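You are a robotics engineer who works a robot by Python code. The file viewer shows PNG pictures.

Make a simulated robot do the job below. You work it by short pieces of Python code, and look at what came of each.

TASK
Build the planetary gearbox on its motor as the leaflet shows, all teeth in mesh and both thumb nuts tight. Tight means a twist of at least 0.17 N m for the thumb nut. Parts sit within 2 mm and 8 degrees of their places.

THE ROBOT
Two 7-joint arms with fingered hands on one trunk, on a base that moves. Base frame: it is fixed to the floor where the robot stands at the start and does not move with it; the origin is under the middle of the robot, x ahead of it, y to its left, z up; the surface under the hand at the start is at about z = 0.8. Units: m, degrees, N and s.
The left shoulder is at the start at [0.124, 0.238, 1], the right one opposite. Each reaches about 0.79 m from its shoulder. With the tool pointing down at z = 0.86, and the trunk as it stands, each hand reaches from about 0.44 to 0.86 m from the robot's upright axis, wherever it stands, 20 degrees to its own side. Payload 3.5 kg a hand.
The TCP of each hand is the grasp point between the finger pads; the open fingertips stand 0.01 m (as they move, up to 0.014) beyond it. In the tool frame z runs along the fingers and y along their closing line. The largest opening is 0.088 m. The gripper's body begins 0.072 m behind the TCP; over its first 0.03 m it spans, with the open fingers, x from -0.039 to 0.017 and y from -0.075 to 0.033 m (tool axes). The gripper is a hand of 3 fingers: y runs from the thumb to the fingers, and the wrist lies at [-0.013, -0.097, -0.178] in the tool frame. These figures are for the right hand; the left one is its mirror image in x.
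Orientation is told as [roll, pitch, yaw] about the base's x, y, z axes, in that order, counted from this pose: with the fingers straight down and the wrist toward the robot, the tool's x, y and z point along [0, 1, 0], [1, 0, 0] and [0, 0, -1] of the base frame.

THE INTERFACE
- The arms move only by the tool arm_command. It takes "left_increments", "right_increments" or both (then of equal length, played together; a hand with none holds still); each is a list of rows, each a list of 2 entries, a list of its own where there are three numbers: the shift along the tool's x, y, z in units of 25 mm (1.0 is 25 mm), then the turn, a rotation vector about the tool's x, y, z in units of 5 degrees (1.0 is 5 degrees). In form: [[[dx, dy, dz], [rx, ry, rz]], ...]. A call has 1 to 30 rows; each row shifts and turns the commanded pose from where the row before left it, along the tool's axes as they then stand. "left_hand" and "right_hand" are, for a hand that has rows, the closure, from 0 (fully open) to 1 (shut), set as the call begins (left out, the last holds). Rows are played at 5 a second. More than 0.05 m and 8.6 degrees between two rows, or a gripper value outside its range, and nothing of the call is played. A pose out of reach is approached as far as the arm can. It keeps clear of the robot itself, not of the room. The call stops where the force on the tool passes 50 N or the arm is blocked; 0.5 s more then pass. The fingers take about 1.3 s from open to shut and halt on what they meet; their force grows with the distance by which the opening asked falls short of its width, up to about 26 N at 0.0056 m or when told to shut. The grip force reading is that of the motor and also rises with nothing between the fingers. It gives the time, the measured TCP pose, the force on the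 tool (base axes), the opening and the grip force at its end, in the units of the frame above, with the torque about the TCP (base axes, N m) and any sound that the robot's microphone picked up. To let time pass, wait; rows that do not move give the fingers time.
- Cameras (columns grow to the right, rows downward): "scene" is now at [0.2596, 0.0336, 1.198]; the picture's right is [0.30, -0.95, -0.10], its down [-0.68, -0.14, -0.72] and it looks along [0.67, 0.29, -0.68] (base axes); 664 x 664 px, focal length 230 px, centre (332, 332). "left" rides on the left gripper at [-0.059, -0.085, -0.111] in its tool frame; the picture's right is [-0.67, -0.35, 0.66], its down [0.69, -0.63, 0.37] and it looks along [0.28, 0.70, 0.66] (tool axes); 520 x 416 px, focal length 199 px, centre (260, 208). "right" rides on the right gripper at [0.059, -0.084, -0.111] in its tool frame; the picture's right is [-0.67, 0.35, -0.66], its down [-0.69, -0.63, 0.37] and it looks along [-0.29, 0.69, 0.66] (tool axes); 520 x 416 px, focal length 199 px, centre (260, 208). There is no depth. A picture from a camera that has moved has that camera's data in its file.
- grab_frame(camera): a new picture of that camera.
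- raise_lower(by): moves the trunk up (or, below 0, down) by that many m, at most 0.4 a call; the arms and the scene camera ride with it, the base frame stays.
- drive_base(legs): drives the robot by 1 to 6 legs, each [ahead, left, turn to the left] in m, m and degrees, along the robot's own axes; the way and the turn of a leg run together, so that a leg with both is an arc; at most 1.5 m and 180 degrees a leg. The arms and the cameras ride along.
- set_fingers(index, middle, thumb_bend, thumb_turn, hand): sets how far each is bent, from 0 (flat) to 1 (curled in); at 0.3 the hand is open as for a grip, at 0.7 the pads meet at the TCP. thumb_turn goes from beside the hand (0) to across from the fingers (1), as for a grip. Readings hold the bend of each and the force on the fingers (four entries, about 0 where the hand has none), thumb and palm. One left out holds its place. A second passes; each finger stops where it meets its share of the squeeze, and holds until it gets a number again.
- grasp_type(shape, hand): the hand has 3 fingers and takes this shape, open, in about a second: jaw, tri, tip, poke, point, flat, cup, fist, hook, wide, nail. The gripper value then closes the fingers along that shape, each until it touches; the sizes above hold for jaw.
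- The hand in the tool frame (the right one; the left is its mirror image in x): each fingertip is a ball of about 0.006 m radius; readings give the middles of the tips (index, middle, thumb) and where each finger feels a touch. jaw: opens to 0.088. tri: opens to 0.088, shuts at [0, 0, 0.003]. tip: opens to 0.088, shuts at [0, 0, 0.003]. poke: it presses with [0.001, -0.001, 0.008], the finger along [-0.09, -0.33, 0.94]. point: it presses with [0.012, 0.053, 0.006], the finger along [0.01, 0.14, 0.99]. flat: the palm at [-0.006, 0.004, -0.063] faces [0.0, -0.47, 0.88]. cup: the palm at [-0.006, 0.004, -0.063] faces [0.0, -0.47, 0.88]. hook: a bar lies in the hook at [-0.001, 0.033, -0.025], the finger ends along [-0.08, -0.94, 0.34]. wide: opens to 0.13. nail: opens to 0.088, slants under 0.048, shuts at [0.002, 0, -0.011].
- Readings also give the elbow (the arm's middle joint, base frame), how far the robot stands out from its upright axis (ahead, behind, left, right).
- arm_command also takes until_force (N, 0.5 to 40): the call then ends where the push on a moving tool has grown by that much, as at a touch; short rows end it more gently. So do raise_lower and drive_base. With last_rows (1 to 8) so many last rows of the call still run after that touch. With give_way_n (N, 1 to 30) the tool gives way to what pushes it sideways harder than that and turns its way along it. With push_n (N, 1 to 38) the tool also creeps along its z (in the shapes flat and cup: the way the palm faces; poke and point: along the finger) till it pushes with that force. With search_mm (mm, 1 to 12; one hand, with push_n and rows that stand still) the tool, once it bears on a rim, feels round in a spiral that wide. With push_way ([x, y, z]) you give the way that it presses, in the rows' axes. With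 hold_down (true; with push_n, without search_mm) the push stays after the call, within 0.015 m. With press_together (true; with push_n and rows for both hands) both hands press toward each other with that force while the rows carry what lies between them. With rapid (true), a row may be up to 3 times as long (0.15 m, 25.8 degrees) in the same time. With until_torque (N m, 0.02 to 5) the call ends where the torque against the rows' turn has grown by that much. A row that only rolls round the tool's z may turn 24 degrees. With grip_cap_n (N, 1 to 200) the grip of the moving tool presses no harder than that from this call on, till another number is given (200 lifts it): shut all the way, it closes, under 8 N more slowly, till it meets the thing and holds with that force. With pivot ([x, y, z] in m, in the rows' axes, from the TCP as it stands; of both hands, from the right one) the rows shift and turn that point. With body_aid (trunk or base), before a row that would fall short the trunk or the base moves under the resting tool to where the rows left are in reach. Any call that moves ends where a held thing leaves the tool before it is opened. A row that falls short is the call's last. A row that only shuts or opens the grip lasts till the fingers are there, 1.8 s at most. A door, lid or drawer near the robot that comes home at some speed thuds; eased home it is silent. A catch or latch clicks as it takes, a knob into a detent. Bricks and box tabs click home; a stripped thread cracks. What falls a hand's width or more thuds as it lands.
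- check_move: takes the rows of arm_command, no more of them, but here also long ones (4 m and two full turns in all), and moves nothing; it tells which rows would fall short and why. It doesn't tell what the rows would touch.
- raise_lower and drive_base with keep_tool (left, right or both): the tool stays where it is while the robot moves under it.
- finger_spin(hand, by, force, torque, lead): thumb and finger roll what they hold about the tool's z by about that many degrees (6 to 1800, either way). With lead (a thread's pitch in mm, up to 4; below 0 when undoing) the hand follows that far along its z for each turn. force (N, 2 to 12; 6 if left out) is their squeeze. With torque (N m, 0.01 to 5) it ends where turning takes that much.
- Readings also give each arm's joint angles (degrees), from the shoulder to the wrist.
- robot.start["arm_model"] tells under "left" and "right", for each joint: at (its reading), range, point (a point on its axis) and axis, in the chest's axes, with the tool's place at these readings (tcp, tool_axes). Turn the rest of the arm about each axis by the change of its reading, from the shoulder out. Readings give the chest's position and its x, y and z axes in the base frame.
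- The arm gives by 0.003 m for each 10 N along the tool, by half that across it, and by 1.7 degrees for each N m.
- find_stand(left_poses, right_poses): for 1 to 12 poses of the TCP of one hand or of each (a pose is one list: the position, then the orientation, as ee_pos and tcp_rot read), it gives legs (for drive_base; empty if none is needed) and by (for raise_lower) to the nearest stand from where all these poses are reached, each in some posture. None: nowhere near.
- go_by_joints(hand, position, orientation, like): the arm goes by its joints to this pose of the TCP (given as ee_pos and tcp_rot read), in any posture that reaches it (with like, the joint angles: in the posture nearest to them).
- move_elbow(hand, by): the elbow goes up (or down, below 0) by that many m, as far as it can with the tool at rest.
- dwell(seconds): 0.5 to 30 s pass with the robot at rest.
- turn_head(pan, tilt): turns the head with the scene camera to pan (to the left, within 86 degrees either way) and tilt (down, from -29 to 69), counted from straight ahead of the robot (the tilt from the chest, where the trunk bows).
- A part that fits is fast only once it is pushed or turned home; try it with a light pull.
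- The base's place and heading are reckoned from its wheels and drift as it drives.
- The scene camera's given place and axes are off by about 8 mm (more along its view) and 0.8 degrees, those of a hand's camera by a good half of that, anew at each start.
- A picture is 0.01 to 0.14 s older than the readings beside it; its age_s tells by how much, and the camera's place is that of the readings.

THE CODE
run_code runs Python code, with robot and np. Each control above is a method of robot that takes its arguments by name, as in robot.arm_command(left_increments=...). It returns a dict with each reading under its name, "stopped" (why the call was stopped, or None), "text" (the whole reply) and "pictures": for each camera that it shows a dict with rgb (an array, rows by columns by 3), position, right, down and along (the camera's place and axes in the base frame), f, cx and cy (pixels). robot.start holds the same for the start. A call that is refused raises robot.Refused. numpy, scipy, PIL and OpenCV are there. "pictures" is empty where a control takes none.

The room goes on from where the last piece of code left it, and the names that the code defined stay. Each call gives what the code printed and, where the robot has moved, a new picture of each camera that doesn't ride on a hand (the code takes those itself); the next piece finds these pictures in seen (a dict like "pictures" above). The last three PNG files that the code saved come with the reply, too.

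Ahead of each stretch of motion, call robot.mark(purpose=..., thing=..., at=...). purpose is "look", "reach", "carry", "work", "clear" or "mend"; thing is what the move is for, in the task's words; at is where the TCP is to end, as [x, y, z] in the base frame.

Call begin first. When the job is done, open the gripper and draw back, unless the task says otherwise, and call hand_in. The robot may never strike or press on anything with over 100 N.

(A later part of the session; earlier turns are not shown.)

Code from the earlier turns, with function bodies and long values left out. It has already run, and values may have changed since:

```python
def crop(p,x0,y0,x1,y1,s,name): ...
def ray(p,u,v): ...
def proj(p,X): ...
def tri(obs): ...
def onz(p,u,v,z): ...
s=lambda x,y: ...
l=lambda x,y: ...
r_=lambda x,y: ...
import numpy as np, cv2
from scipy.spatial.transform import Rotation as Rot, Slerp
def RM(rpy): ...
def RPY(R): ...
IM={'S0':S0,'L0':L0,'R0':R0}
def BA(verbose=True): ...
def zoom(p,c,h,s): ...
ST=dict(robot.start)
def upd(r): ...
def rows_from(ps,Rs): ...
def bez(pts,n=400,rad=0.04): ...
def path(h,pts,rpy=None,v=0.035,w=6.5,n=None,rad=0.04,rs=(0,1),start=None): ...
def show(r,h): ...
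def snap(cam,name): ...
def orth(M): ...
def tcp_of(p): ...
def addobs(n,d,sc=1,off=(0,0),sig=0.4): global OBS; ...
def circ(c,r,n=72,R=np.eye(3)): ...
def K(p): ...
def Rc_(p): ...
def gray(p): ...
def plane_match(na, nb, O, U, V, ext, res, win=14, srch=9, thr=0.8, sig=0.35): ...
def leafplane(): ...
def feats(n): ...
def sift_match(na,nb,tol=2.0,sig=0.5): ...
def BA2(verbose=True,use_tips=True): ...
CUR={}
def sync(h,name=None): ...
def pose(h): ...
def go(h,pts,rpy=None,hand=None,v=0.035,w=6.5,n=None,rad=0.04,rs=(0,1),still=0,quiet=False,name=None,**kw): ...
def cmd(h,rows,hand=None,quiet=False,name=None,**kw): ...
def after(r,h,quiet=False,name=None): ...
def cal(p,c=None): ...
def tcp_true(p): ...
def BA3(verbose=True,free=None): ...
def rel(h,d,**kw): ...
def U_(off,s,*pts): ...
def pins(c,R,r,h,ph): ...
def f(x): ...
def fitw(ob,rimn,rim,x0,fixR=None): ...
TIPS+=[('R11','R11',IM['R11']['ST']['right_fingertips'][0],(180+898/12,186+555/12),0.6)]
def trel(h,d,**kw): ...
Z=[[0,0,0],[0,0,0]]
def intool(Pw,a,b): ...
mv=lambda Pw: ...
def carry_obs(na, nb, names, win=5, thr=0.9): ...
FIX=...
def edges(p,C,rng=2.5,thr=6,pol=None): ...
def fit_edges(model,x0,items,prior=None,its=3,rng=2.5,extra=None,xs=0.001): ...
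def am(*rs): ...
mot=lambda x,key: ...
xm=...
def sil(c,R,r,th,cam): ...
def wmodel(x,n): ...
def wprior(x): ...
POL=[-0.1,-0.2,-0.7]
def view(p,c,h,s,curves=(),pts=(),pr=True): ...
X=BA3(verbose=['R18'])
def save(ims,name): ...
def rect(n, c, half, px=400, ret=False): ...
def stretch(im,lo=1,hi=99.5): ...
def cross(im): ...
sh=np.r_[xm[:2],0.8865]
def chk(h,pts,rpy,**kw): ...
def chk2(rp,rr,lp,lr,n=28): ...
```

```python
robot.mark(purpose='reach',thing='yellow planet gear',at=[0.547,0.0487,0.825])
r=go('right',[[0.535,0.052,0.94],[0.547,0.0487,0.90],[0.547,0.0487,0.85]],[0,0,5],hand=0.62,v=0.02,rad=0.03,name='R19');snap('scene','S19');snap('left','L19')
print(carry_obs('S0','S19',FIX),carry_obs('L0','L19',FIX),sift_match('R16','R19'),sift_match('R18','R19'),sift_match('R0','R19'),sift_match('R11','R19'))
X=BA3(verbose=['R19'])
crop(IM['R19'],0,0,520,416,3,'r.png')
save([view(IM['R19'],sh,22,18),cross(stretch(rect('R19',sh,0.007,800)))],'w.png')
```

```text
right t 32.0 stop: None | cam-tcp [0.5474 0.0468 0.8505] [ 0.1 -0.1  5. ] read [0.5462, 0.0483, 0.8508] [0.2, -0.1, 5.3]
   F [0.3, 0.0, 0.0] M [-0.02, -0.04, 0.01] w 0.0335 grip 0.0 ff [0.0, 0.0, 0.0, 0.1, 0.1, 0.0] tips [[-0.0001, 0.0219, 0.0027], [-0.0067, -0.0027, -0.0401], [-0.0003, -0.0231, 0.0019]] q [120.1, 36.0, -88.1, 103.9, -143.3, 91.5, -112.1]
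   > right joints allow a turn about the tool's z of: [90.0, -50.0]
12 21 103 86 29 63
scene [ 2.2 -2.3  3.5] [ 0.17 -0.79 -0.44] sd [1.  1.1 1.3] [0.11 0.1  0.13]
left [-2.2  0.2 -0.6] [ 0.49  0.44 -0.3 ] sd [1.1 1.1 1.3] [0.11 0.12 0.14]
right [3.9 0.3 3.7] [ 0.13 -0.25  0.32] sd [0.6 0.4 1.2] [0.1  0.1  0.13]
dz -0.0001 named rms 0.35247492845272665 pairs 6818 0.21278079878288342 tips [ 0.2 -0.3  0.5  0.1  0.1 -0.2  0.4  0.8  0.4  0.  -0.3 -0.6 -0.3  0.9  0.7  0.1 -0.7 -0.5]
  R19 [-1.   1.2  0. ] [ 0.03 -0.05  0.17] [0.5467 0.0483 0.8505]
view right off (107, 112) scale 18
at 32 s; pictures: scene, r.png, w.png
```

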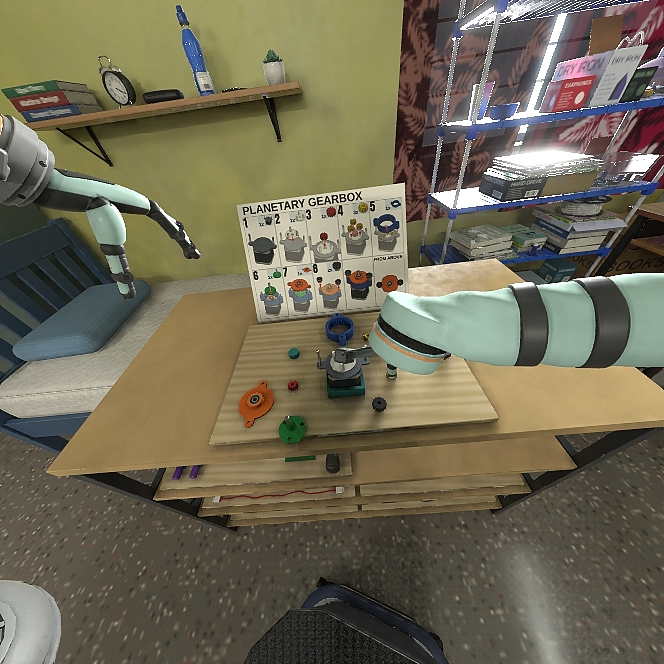

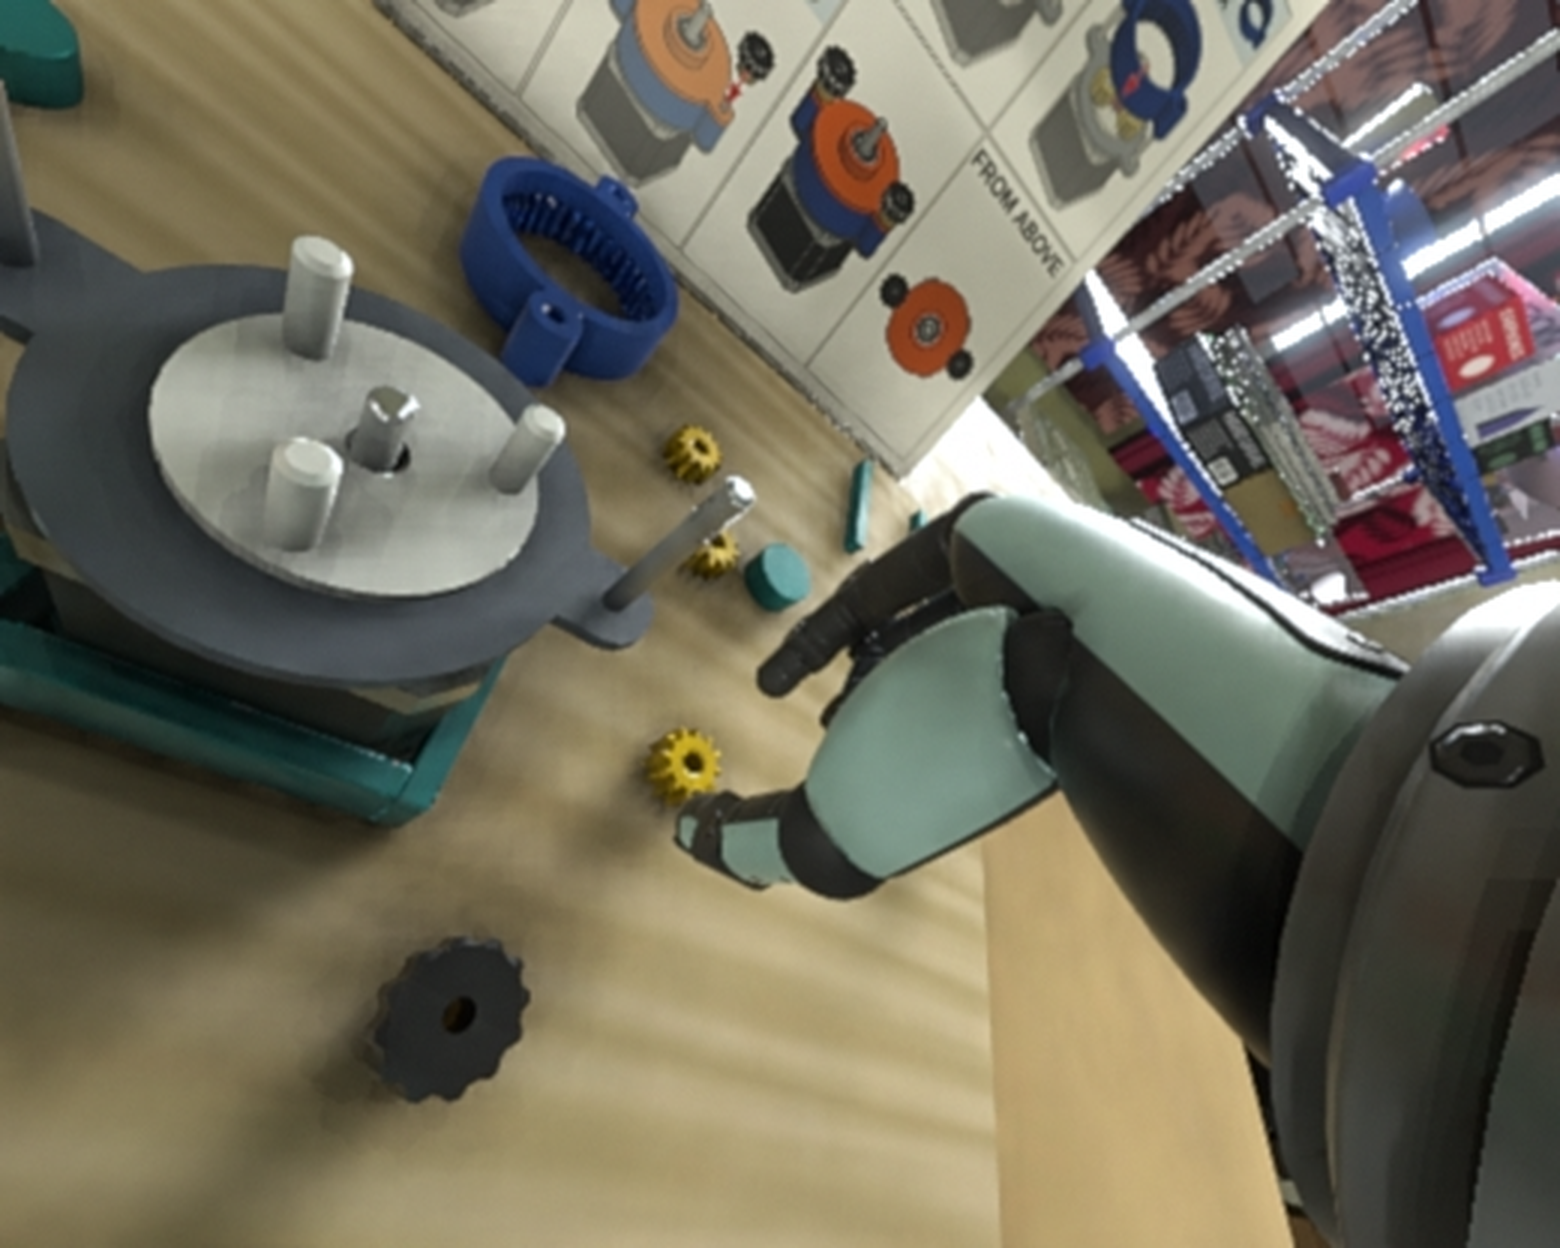

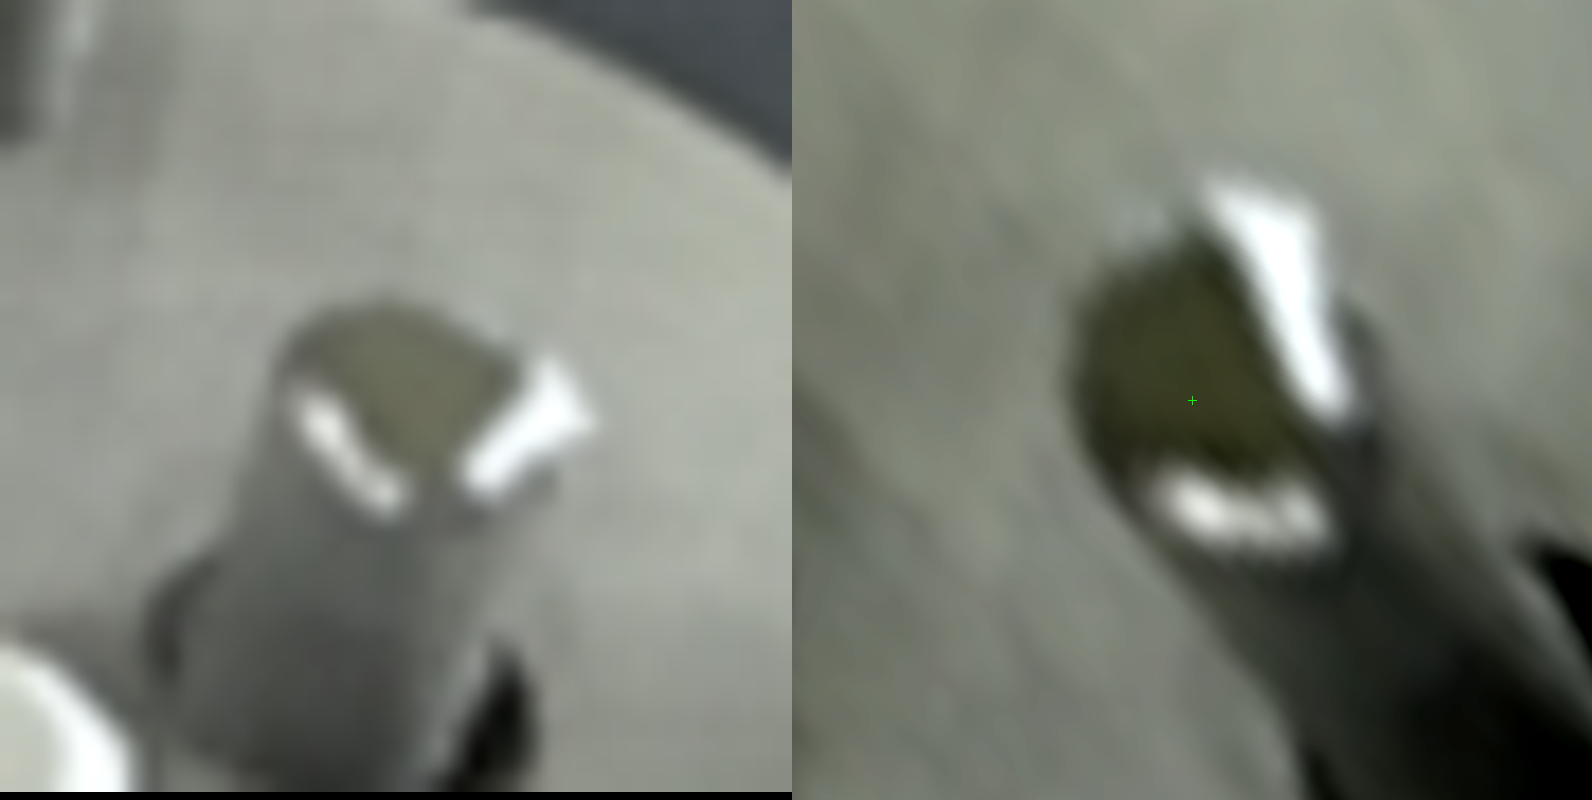

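```python
addobs('R19',{'yA':(701,447),'yC':(693,762),'nut2':(459,1015),'lugN':(553,315),'lugF':(622,192),'tealR':(783,571)},3,sig=0.5)
X=BA3(verbose=['R19'])
xm=fit_edges(mot,xm,[('S0',0,am((-50,95),(130,275)),None),('L0',0,am((-50,95),(130,275)),None),('R0',0,am((-50,95),(130,275)),None),('R15',0,am((55,95),(130,275)),None),('R19',0,am((-40,10),(25,50),(70,90),(130,275)),None)],rng=2)
print('motor',xm)
xc=fit_edges(mot,np.r_[xm[:2],0.876,0.023],[('R19',0,am((-30,50),(85,135)),POL),('R18',0,am((-40,50),(230,250)),POL),('L18',0,am((-30,30),(235,310)),POL),('L19',0,am((-30,30),(235,310)),POL)],rng=2.5)
print('carrier',xc)
for uv in ((321,255),(544,423),(308,459)):
    q=onz(cal(IM['R19']),uv[0]/3,uv[1]/3,xc[2]+0.016)-xc[:3];print(np.degrees(np.arctan2(q[1],q[0])),np.hypot(*q[:2]))
def dshape(c,r,d,a,n=60):
    C=circ([0,0,0],r,n);C[:,0]=np.minimum(C[:,0],d);return np.asarray(c)+C@Rot.from_euler('z',a,degrees=True).as_matrix().T
def gear(c,ph,r0=0.0072,r1=0.0103):
    return np.array([np.asarray(c)+r*np.array([np.cos(np.radians(ph+30*k)),np.sin(np.radians(ph+30*k)),0]) for k in range(12) for r in np.linspace(r0,r1,4)])
def rect_o(n,c,half,px,curves=(),st=True):
    im=rect(n,c,half,px);im=stretch(im) if st else im
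    for cv in curves:
        for P_ in cv: cv2.circle(im,(int(round((c[1]-P_[1]+half)/(2*half)*px)),int(round((c[0]-P_[0]+half)/(2*half)*px))),1,(255,0,255) ,-1)
    return im
sh=np.r_[xm[:2],0.8873]
save([rect_o('R19',sh,0.006,420,[dshape(sh,0.002,0.001,-68.7)])]+[rect_o(n,X['sun'],0.012,420,[dshape(X['sun'],0.0032,0.0021,55),gear(X['sun'],55)]) for n in ('R16','R18')]+[rect_o('R19',X['yC'],0.012,420,[gear(X['yC'],0)])],'w.png')
save([view(IM['R19'],xm[:3],110,6,[circ(xm[:3],xm[3]),circ(xc[:3],xc[3])],[sh,X['studR']])],'w2.png')
for py,ly in ((-14,-138),(-8,-132),(46,-78)):
    a=path('left',[[0.474,0.23,0.9],[0.474,0.23,0.825]],[0,0,py],n=10,rs=(0,.7))
    b=path('left',[[0.474,0.23,0.93],[0.513,0.134,0.93],[0.513,0.134,0.89]],[0,0,ly],n=20,rs=(0.1,.85),start=(np.array([0.474,0.23,0.825]),RM([0,0,py])))
    print(py,ly,robot.check_move(left_increments=a+b)['text'].split('\n')[0])
```

```text
scene [ 2.2 -2.2  3.5] [ 0.17 -0.79 -0.44] sd [1.  1.1 1.3] [0.11 0.1  0.13]
left [-2.2  0.3 -0.6] [ 0.5   0.43 -0.3 ] sd [1.1 1.1 1.3] [0.11 0.12 0.14]
right [3.9 0.3 3.7] [ 0.13 -0.25  0.32] sd [0.6 0.4 1.2] [0.1  0.1  0.13]
dz -0.0001 named rms 0.35567445176577184 pairs 6818 0.21279198444268457 tips [ 0.2 -0.3  0.5  0.1  0.1 -0.2  0.4  0.7  0.4  0.  -0.3 -0.6 -0.3  0.9  0.7  0.1 -0.7 -0.5]
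  R19 [-1.1  1.3  0.1] [ 0.02 -0.04  0.17] [0.5466 0.0483 0.8507]
   S0 0 n 58 med -0.05 mad 0.15
   L0 0 n 58 med 0.05 mad 0.23
   R0 0 n 54 med -0.09 mad 0.23
   R15 0 n 35 med -0.09 mad 0.26
   R19 0 n 42 med -0.04 mad 0.21
motor [0.5141 0.1332 0.8719 0.034 ]
   R19 0 n 24 med -0.1 mad 0.11
   R18 0 n 21 med -0.2 mad 0.21
   L18 0 n 29 med 0.09 mad 0.1
   L19 0 n 29 med 0.19 mad 0.19
carrier [0.5143 0.1333 0.8751 0.023 ]
77.69851991044344 0.01831812279196604
-42.62292033453361 0.018012834875726556
-163.27324646861285 0.01765263075945251
view right off (14, 44) scale 6
-14 -138 left hand would fall short: row 25, 26, 27, 28, 29, 30 (row 25: joint 5 at its end (1 is at the shoulder); short by 0.012 m and 10.0 degrees; another posture of the arm reaches the last pose; with body_aid the robot looks for a place from which the rows are in reach)
-8 -132 left hand would fall short: row 23, 24, 25, 26, 27, 28, 29, 30 (row 23: joint 1, 5 at its end (1 is at the shoulder); short by 0.003 m and 3.0 degrees; another posture of the arm reaches the last pose; with body_aid the robot looks for a place from which the rows are in reach)
46 -78 every row is in reach
at 32 s; pictures: scene, w.png, w2.png
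```

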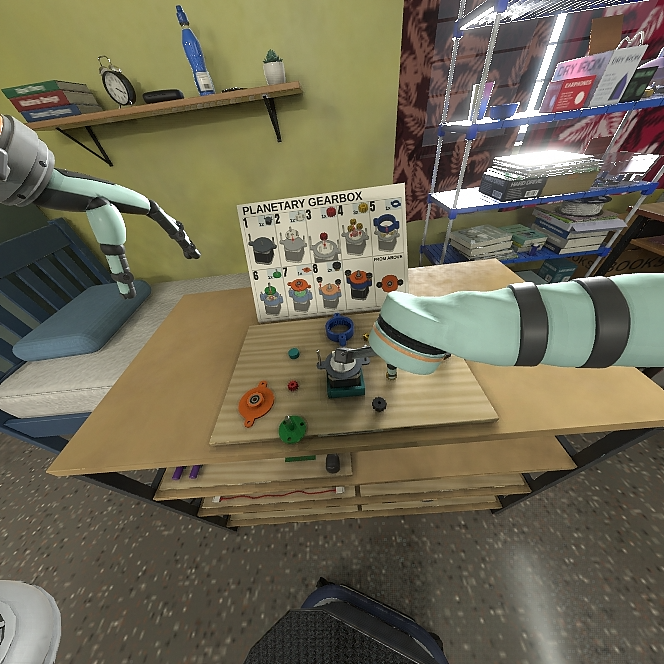

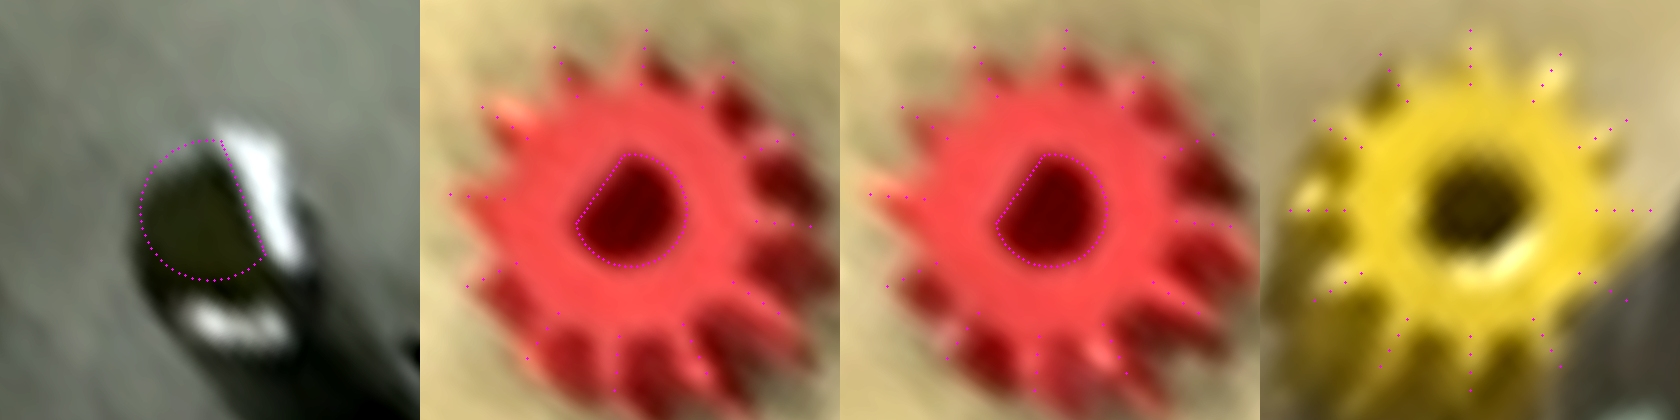

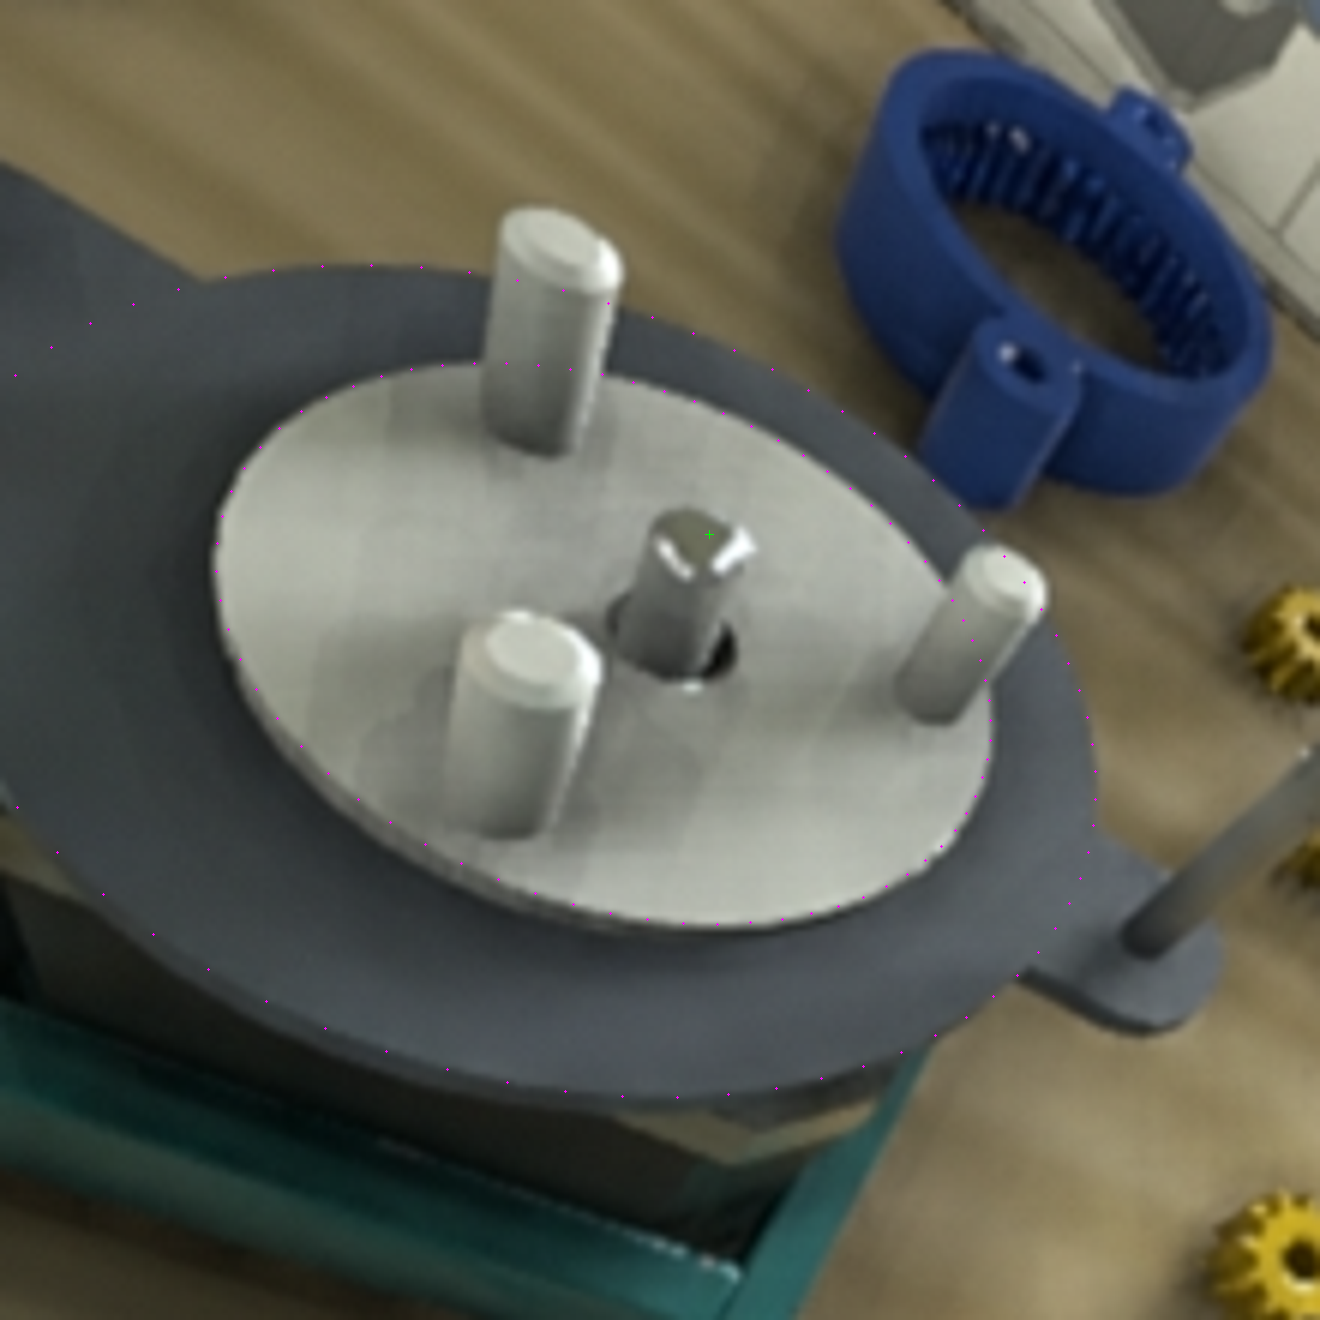

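```python
print(X['yC'],X['sun'])
robot.mark(purpose='reach',thing='red sun gear',at=[0.4745,0.2295,0.823])
upd(robot.grasp_type(shape='tip',hand='left'));sync('left');sync('right')
def both(rr,lr,rh=None,lh=None,**kw):
    n=max(len(rr),len(lr));rr=rr+[Z]*(n-len(rr));lr=lr+[Z]*(n-len(lr))
    c=robot.check_move(right_increments=rr,left_increments=lr)['text'].split('\n')[0];print(n,c)
    if not c.startswith('every row'): return None
    a={}
    if rh is not None: a['right_hand']=rh
    if lh is not None: a['left_hand']=lh
    r=robot.arm_command(right_increments=rr,left_increments=lr,**a,**kw)
    after(r,'right');after(r,'left');return r
d=X['yC']-tcp_true(IM['R19'])[0]
rr=path('right',[CUR['right'][0]+d+[0,0,0.016]],[0,0,43],n=9)
lr=path('left',[[0.474,0.235,0.95],[X['sun'][0],X['sun'][1],0.855]],[0,0,40],v=0.028,rad=0.06,rs=(0,0.9))
r=both(rr,lr,lh=0.62)
if r:
    sync('right','R20');sync('left','L20');snap('scene','S20')
    save([IM['L20']['rgb'].repeat(2,0).repeat(2,1)],'l.png');save([IM['R20']['rgb'].repeat(2,0).repeat(2,1)],'r.png')
```

```text
[0.5473 0.0482 0.8244] [0.4743 0.2295 0.8242]
13 every row is in reach
right t 36.7 stop: None | cam-tcp [0.5482 0.0482 0.8396] [ 0.   0.3 43. ] read [0.5468, 0.0499, 0.8389] [0.0, 0.2, 43.1]
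   F [0.2, 0.4, -0.2] M [0.04, -0.01, -0.03] w 0.0335 grip 0.0 ff [0.0, 0.0, 0.0, 0.0, 0.0, 0.0] tips [[-0.0001, 0.0219, 0.0027], [-0.0067, -0.0027, -0.0401], [-0.0003, -0.0231, 0.0019]] q [112.5, 44.0, -83.4, 104.4, -128.4, 64.4, -145.8]
   > left joints allow a turn about the tool's z of: [140.0, -10.0]
   > right joints allow a turn about the tool's z of: [70.0, -20.0]
left t 36.7 stop: None | cam-tcp [0.4733 0.2278 0.8561] [ 0.   0.  40.1] read [0.474, 0.2279, 0.8571] [0.1, 0.0, 40.0]
   F [-0.2, 0.2, -0.4] M [0.03, 0.04, 0.0] w 0.0333 grip 0.1 ff [0.0, 0.0, 0.0, 0.0, 0.1, 0.0] tips [[0.0001, 0.0234, 0.0029], [0.0073, -0.0035, -0.0383], [-0.0003, -0.0232, 0.0018]] q [-27.4, 146.5, 50.9, 130.6, 105.2, -88.7, 152.0]
   > left joints allow a turn about the tool's z of: [140.0, -10.0]
   > right joints allow a turn about the tool's z of: [70.0, -20.0]
at 37 s; pictures: scene, l.png, r.png
```

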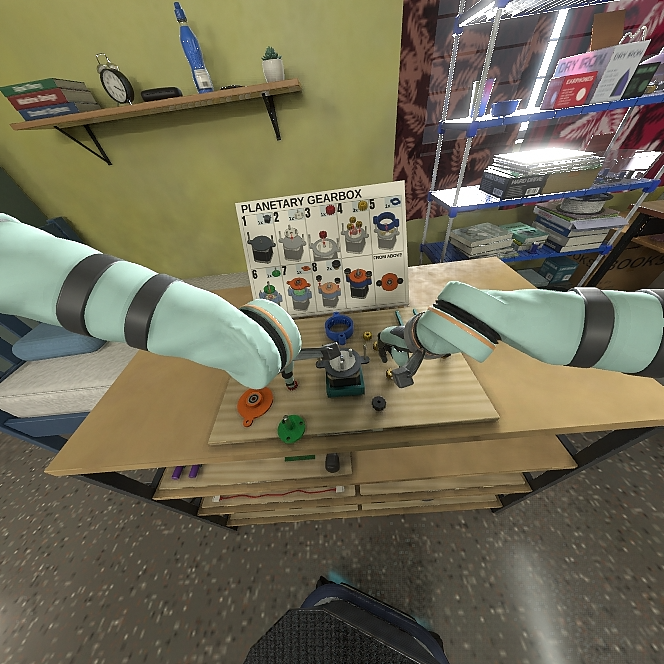

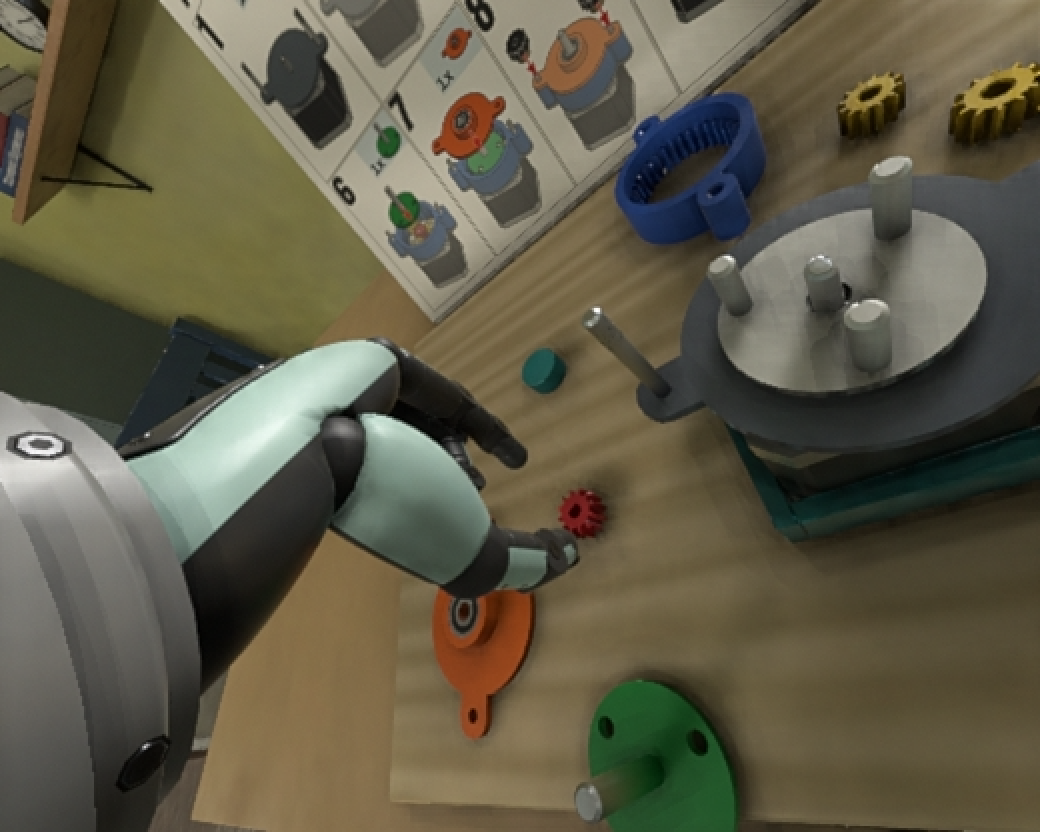

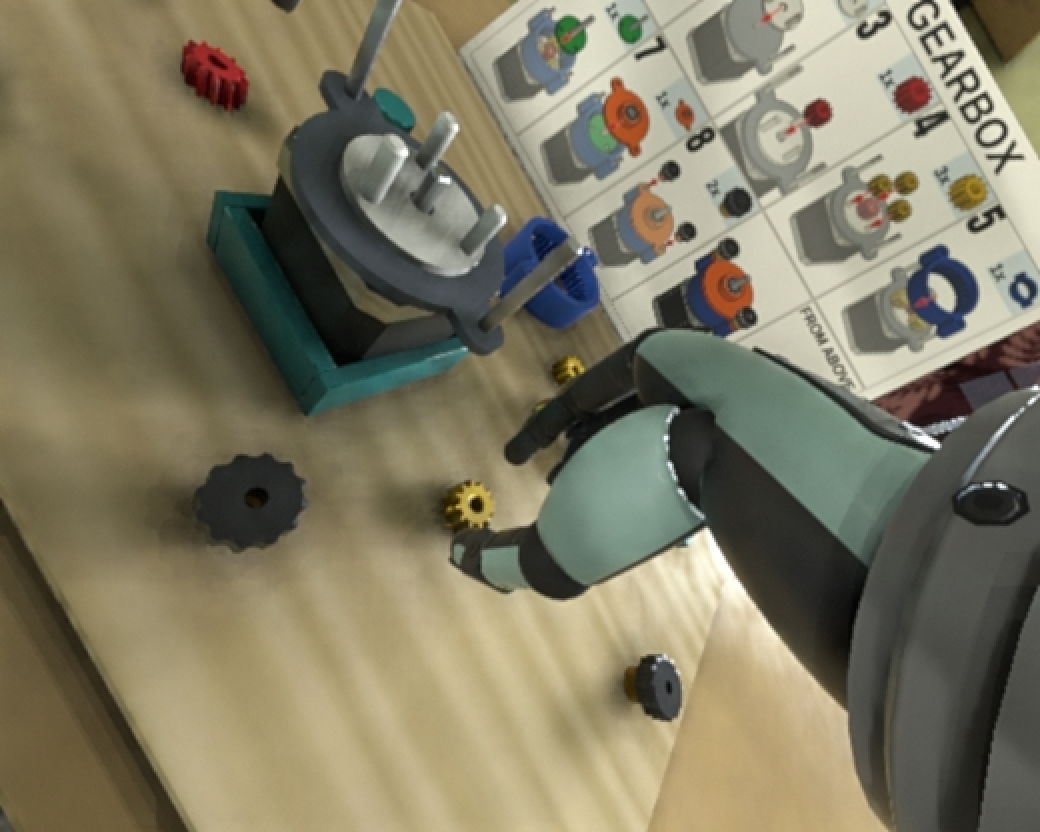

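```python
O,U,V,ext=leafplane()
print([plane_match(a,b,O,U,V,ext,0.001) for a,b in (('L0','L20'),('R15','L20'),('R20','L20'),('R15','R20'),('L0','R20'))],[sift_match(a,b) for a,b in (('L0','L20'),('R15','L20'),('R20','L20'),('R19','R20'),('R15','R20'))],carry_obs('S0','S20',FIX))
addobs('L20',{'sun':(575,511),'tealL':(541,368),'lugN':(717,189),'lugF':(648,127),'yA':(872,94),'yB':(998,89),'cover':(465,611),'covN':(472,716),'gh3':(605,727),'gh1':(697,742),'gshaft':(587,803)},2,sig=0.6)
addobs('R20',{'sun':(217,64),'nut2':(257,497),'yC':(476,505)},2,sig=0.5)
addobs('R20',{'nut1c':(669,688)},2,sig=0.5);addobs('R15',{'nut1c':(937,877)},3,sig=0.5)
X=BA3(verbose=['L20','R20'])
def sheet(n,keys,h=12,s=10,pts=None):
    ims=[]
    for k in keys:
        P_=X[k] if isinstance(k,str) else k
        ims.append(view(IM[n],P_,h,s,[],[P_],pr=False));uv=proj(cal(IM[n]),P_);print(k if isinstance(k,str) else '',(int(round(uv[0]-h)),int(round(uv[1]-h))),end='; ')
    print();return ims
pinT=lambda a,c=None:(xc[:3] if c is None else c)+np.array([0.018*np.cos(np.radians(a)),0.018*np.sin(np.radians(a)),0.016])
pt_,Rt=tcp_true(IM['L20']);tipL=pt_+Rt@np.array(ST['left_fingertips'][0])
keys=[pinT(77.3),pinT(-42.7),pinT(-162.7),sh,'studL','sun',tipL]
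save(sheet('L20',keys),'w.png')
save(sheet('R20',[pinT(77.3),pinT(-42.7),pinT(-162.7),sh,'studR','yC','nut2']),'w2.png')
save(sheet('R19',[pinT(77.3),pinT(-42.7),pinT(-162.7),sh,'studR','yC','nut2']),'w3.png')
```

```text
[22, 21, 19, 70, 78] [36, 22, 48, 45, 300] 5
scene [ 2.2 -2.1  4. ] [ 0.19 -0.77 -0.46] sd [0.9 1.  1.1] [0.1  0.09 0.12]
left [-1.8 -0.1 -0.4] [ 0.49  0.42 -0.32] sd [0.9 0.8 1. ] [0.1  0.1  0.12]
right [3.9 0.3 3.9] [ 0.15 -0.24  0.33] sd [0.6 0.4 0.9] [0.09 0.09 0.12]
dz -0.0001 named rms 0.36677793250615187 pairs 7479 0.20649658447594926 tips [ 0.1 -0.3  0.5  0.1  0.2 -0.2  0.4  0.7  0.4  0.1 -0.3 -0.7 -0.3  0.9  0.7  0.1 -0.7 -0.5]
  L20 [ 0.4 -0.1 -0.1] [-0.03 -0.06  0.04] [0.4737 0.2276 0.856 ]
  R20 [-0.2  0.2 -0.3] [ 0.09  0.07 -0.  ] [0.5479 0.0486 0.8392]
 (349, 121);  (433, 73);  (421, 145);  (399, 119); studL (284, 148); sun (276, 244);  (246, 215); 
 (213, 49);  (237, 95);  (186, 61);  (210, 74); studR (274, 113); yC (226, 240); nut2 (116, 237); 
 (95, 73);  (169, 129);  (90, 141);  (120, 121); studR (233, 153); yC (219, 242); nut2 (141, 326);
at 37 s; pictures: w.png, w2.png, w3.png
```

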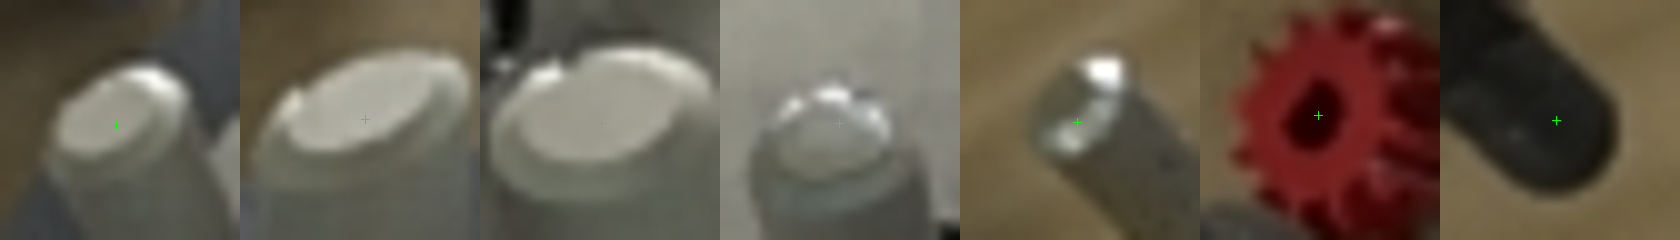

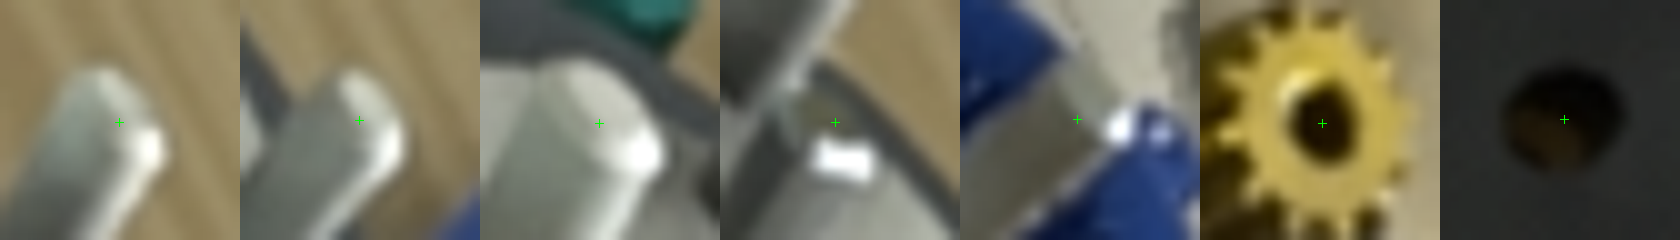

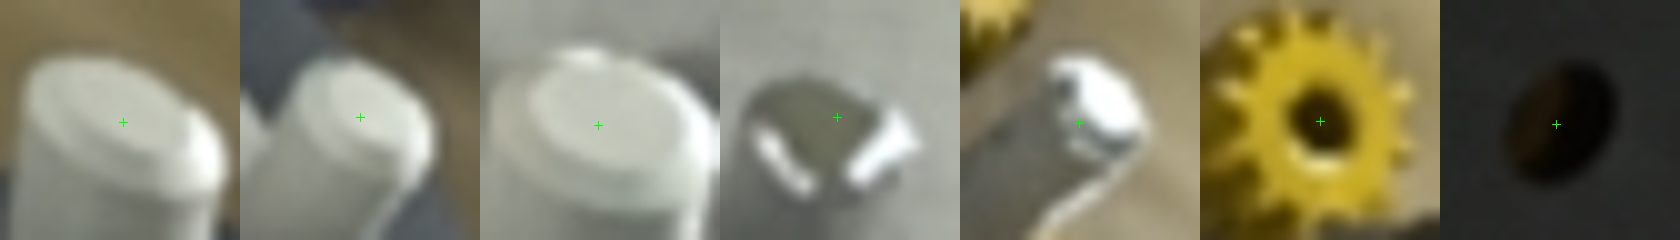

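```python
def tiles(n,d,s=10,sig=0.35):
    for k,(off,uv) in d.items(): addobs(n,{k:uv},s,off,sig)
tiles('L20',{'p1':((349,121),(107,115)),'p2':((433,73),(122,103)),'p3':((421,145),(118,113)),'shT':((399,119),(111,140)),'sL':((284,148),(118,98)),'sun':((276,244),(113,115))})
tiles('R20',{'p1':((213,49),(127,105)),'p2':((237,95),(128,108)),'p3':((186,61),(128,108)),'shT':((210,74),(108,122)),'sR':((274,113),(160,105)),'yC':((226,240),(123,124))})
tiles('R19',{'p1':((95,73),(122,105)),'p2':((169,129),(135,106)),'p3':((90,141),(126,116)),'shT':((120,121),(102,122)),'sR':((233,153),(150,95)),'yC':((219,242),(121,122))})
addobs('R15',{'sL':(263,225)},11,(178,191),0.5)
TIPS+=[('L20','L20',IM['L20']['ST']['left_fingertips'][0],(246+11.5,215+13.5),0.5)]
X=BA3(verbose=['L20','R20','R19'])
for k in ('p1','p2','p3','shT','sL','sR','sun','yC'): print(k,X[k])
pc=(X['p1']+X['p2']+X['p3'])/3;print('pin centre',pc,[round(float(np.degrees(np.arctan2(*(X[k]-pc)[1::-1]))),1) for k in ('p1','p2','p3')],[np.hypot(*(X[k]-pc)[:2]) for k in ('p1','p2','p3')])
print('stud dir',np.degrees(np.arctan2(*(X['sR']-X['sL'])[1::-1])),np.linalg.norm(X['sR']-X['sL']),(X['sR']+X['sL'])/2)
for n,k in (('L20','sun'),('R20','yC')):
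    pt_,Rt=tcp_true(IM[n]);print(k,'in tool',Rt.T@(X[k]-pt_))
sh=X['shT']
save([rect_o('R19',sh,0.005,420,[dshape(sh,0.002,0.001,-68.7)]),rect_o('L20',sh,0.005,420,[dshape(sh,0.002,0.001,-68.7)]),rect_o('L20',X['sun'],0.012,420,[dshape(X['sun'],0.0032,0.0021,55),gear(X['sun'],55)]),rect_o('R20',X['yC'],0.012,420,[gear(X['yC'],-2)])],'w.png')
```

```text
scene [ 2.5 -2.3  4.6] [ 0.21 -0.77 -0.38] sd [0.8 1.  0.9] [0.1  0.09 0.09]
left [-1.7 -1.  -0. ] [ 0.5   0.39 -0.24] sd [0.7 0.5 0.9] [0.1  0.09 0.09]
right [4.1 0.2 4.4] [ 0.12 -0.27  0.4 ] sd [0.6 0.4 0.8] [0.08 0.08 0.1 ]
dz -0.0001 named rms 0.3586389791758041 pairs 7479 0.2065206885521867 tips [ 0.  -0.3  0.5  0.1  0.1 -0.3  0.3  0.7  0.4  0.1 -0.4 -0.7 -0.3  0.9  0.6  0.1 -0.8 -0.3 -0.1 -0.7]
  L20 [ 0.1 -0.5 -0.1] [-0.02 -0.06  0.06] [0.4734 0.2273 0.8559]
  R19 [-1.   1.3  0.4] [-0.01 -0.04  0.16] [0.5467 0.0483 0.8509]
  R20 [-0.2  0.  -0.3] [ 0.12  0.02 -0.01] [0.548  0.0484 0.8393]
p1 [0.5186 0.1507 0.8921]
p2 [0.5281 0.1209 0.892 ]
p3 [0.4977 0.1278 0.8919]
shT [0.5143 0.1333 0.8869]
sL [0.5006 0.1714 0.9097]
sR [0.5305 0.0948 0.9102]
sun [0.475  0.2291 0.8245]
yC [0.5479 0.0478 0.824 ]
pin centre [0.5148 0.1332 0.892 ] [77.7, -42.6, -162.6] [np.float64(0.017990547961495674), np.float64(0.018062575880031316), np.float64(0.017949250686611292)]
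stud dir -68.71365898156756 0.08225728701912978 [0.5155 0.1331 0.9099]
sun in tool [0.0004 0.0024 0.0314]
yC in tool [-0.0004 -0.0004  0.0153]
at 37 s; pictures: w.png
```

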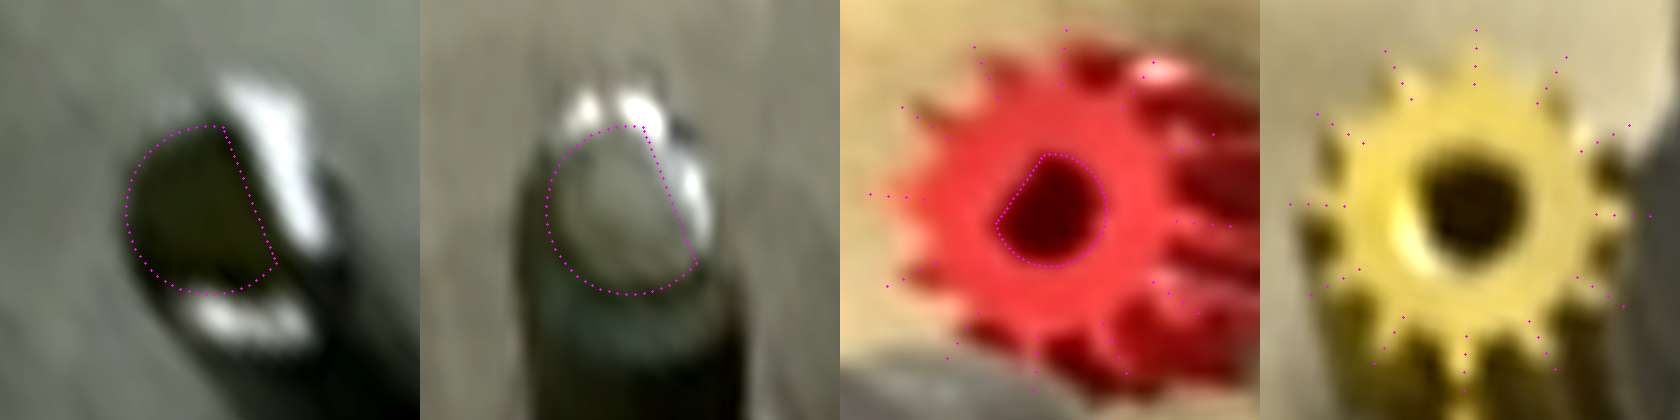

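```python
def tpath(h,d,rpy=None,**kw): return path(h,[CUR[h][0]+CUR[h][1]@np.array(d,float)],rpy,**kw)
r=both(tpath('right',[-0.0006,-0.0002,0.0163],n=5),tpath('left',[0.0005,0.0024,0.0334],n=5))
sync('right','R21');sync('left','L21')
print(sift_match('L20','L21',tol=3),sift_match('R20','R21',tol=3),sift_match('L21','R21'))
X=BA3(verbose=['L21','R21'])
for n,k in (('L21','sun'),('R21','yC')):
    pt_,Rt=tcp_true(IM[n]);print(k,'in tool',Rt.T@(X[k]-pt_))
def tipsw(n):
    pt_,Rt=tcp_true(IM[n]);h=IM[n]['cam'];return [pt_+Rt@np.array(t) for t in IM[n]['ST'][h+'_fingertips']]
save([view(IM['L21'],X['sun'],35,10,[gear(X['sun'],55)],[X['sun']]+tipsw('L21')),view(IM['R21'],X['yC'],35,10,[gear(X['yC'],-2)],[X['yC']]+tipsw('R21'))],'w.png')
sh=X['shT']
save([view(IM['L21'],sh,20,12),rect_o('L21',sh,0.005,480,[dshape(sh,0.002,0.001,-68.7)]),view(IM['R21'],sh,20,12)],'w2.png')
```

```text
5 every row is in reach
right t 38.0 stop: None | cam-tcp [0.5488 0.0474 0.8238] [-0.   0.2 43.1] read [0.5496, 0.0467, 0.8229] [0.0, 0.2, 43.1]
   F [0.6, 0.1, -0.2] M [0.0, 0.0, -0.03] w 0.0335 grip 0.1 ff [0.1, 0.1, 0.1, 0.0, 0.0, 0.0] tips [[-0.0001, 0.0219, 0.0027], [-0.0067, -0.0027, -0.0401], [-0.0003, -0.0231, 0.0019]] q [110.7, 43.4, -84.3, 104.2, -130.5, 63.2, -144.6]
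   > left joints allow a turn about the tool's z of: [70.0, -10.0]
   > right joints allow a turn about the tool's z of: [140.0, -20.0]
left t 38.0 stop: None | cam-tcp [0.475  0.2317 0.8241] [ 0.   0.1 40.1] read [0.4747, 0.2314, 0.8247] [0.1, 0.0, 40.0]
   F [-0.4, 0.8, 0.1] M [0.01, -0.02, 0.01] w 0.0333 grip 0.1 ff [0.0, 0.1, 0.0, 0.1, 0.0, 0.0] tips [[0.0001, 0.0234, 0.0029], [0.0073, -0.0035, -0.0383], [-0.0003, -0.0232, 0.0018]] q [-39.2, 145.9, 56.6, 130.3, 98.5, -91.7, 156.4]
   > left joints allow a turn about the tool's z of: [70.0, -10.0]
   > right joints allow a turn about the tool's z of: [140.0, -20.0]
237 564 21
scene [ 2.4 -2.1  4.6] [ 0.23 -0.76 -0.39] sd [0.8 1.  0.9] [0.09 0.09 0.09]
left [-1.5 -0.8 -0.1] [ 0.56  0.36 -0.27] sd [0.7 0.5 0.9] [0.09 0.09 0.09]
right [4.  0.2 4.3] [ 0.12 -0.24  0.4 ] sd [0.6 0.4 0.7] [0.08 0.08 0.1 ]
dz -0.0001 named rms 0.35889720102780104 pairs 8301 0.2045161456690059 tips [ 0.  -0.2  0.5  0.2  0.1 -0.2  0.3  0.7  0.4  0.2 -0.4 -0.6 -0.3  1.   0.6  0.2 -0.8 -0.2 -0.3 -1. ]
  L21 [-0.8 -0.8 -0.3] [ 0.06 -0.17 -0.06] [0.4747 0.231  0.824 ]
  R21 [-0.1  0.3  0.2] [ 0.11 -0.03 -0.01] [0.5488 0.0479 0.824 ]
sun in tool [-0.0016 -0.0009 -0.0005]
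yC in tool [ 0.0005 -0.0006  0.0001]
view left off (232, 213) scale 10
view right off (215, 212) scale 10
view left off (388, 41) scale 12
view right off (215, 41) scale 12
at 38 s; pictures: scene, w.png, w2.png
```

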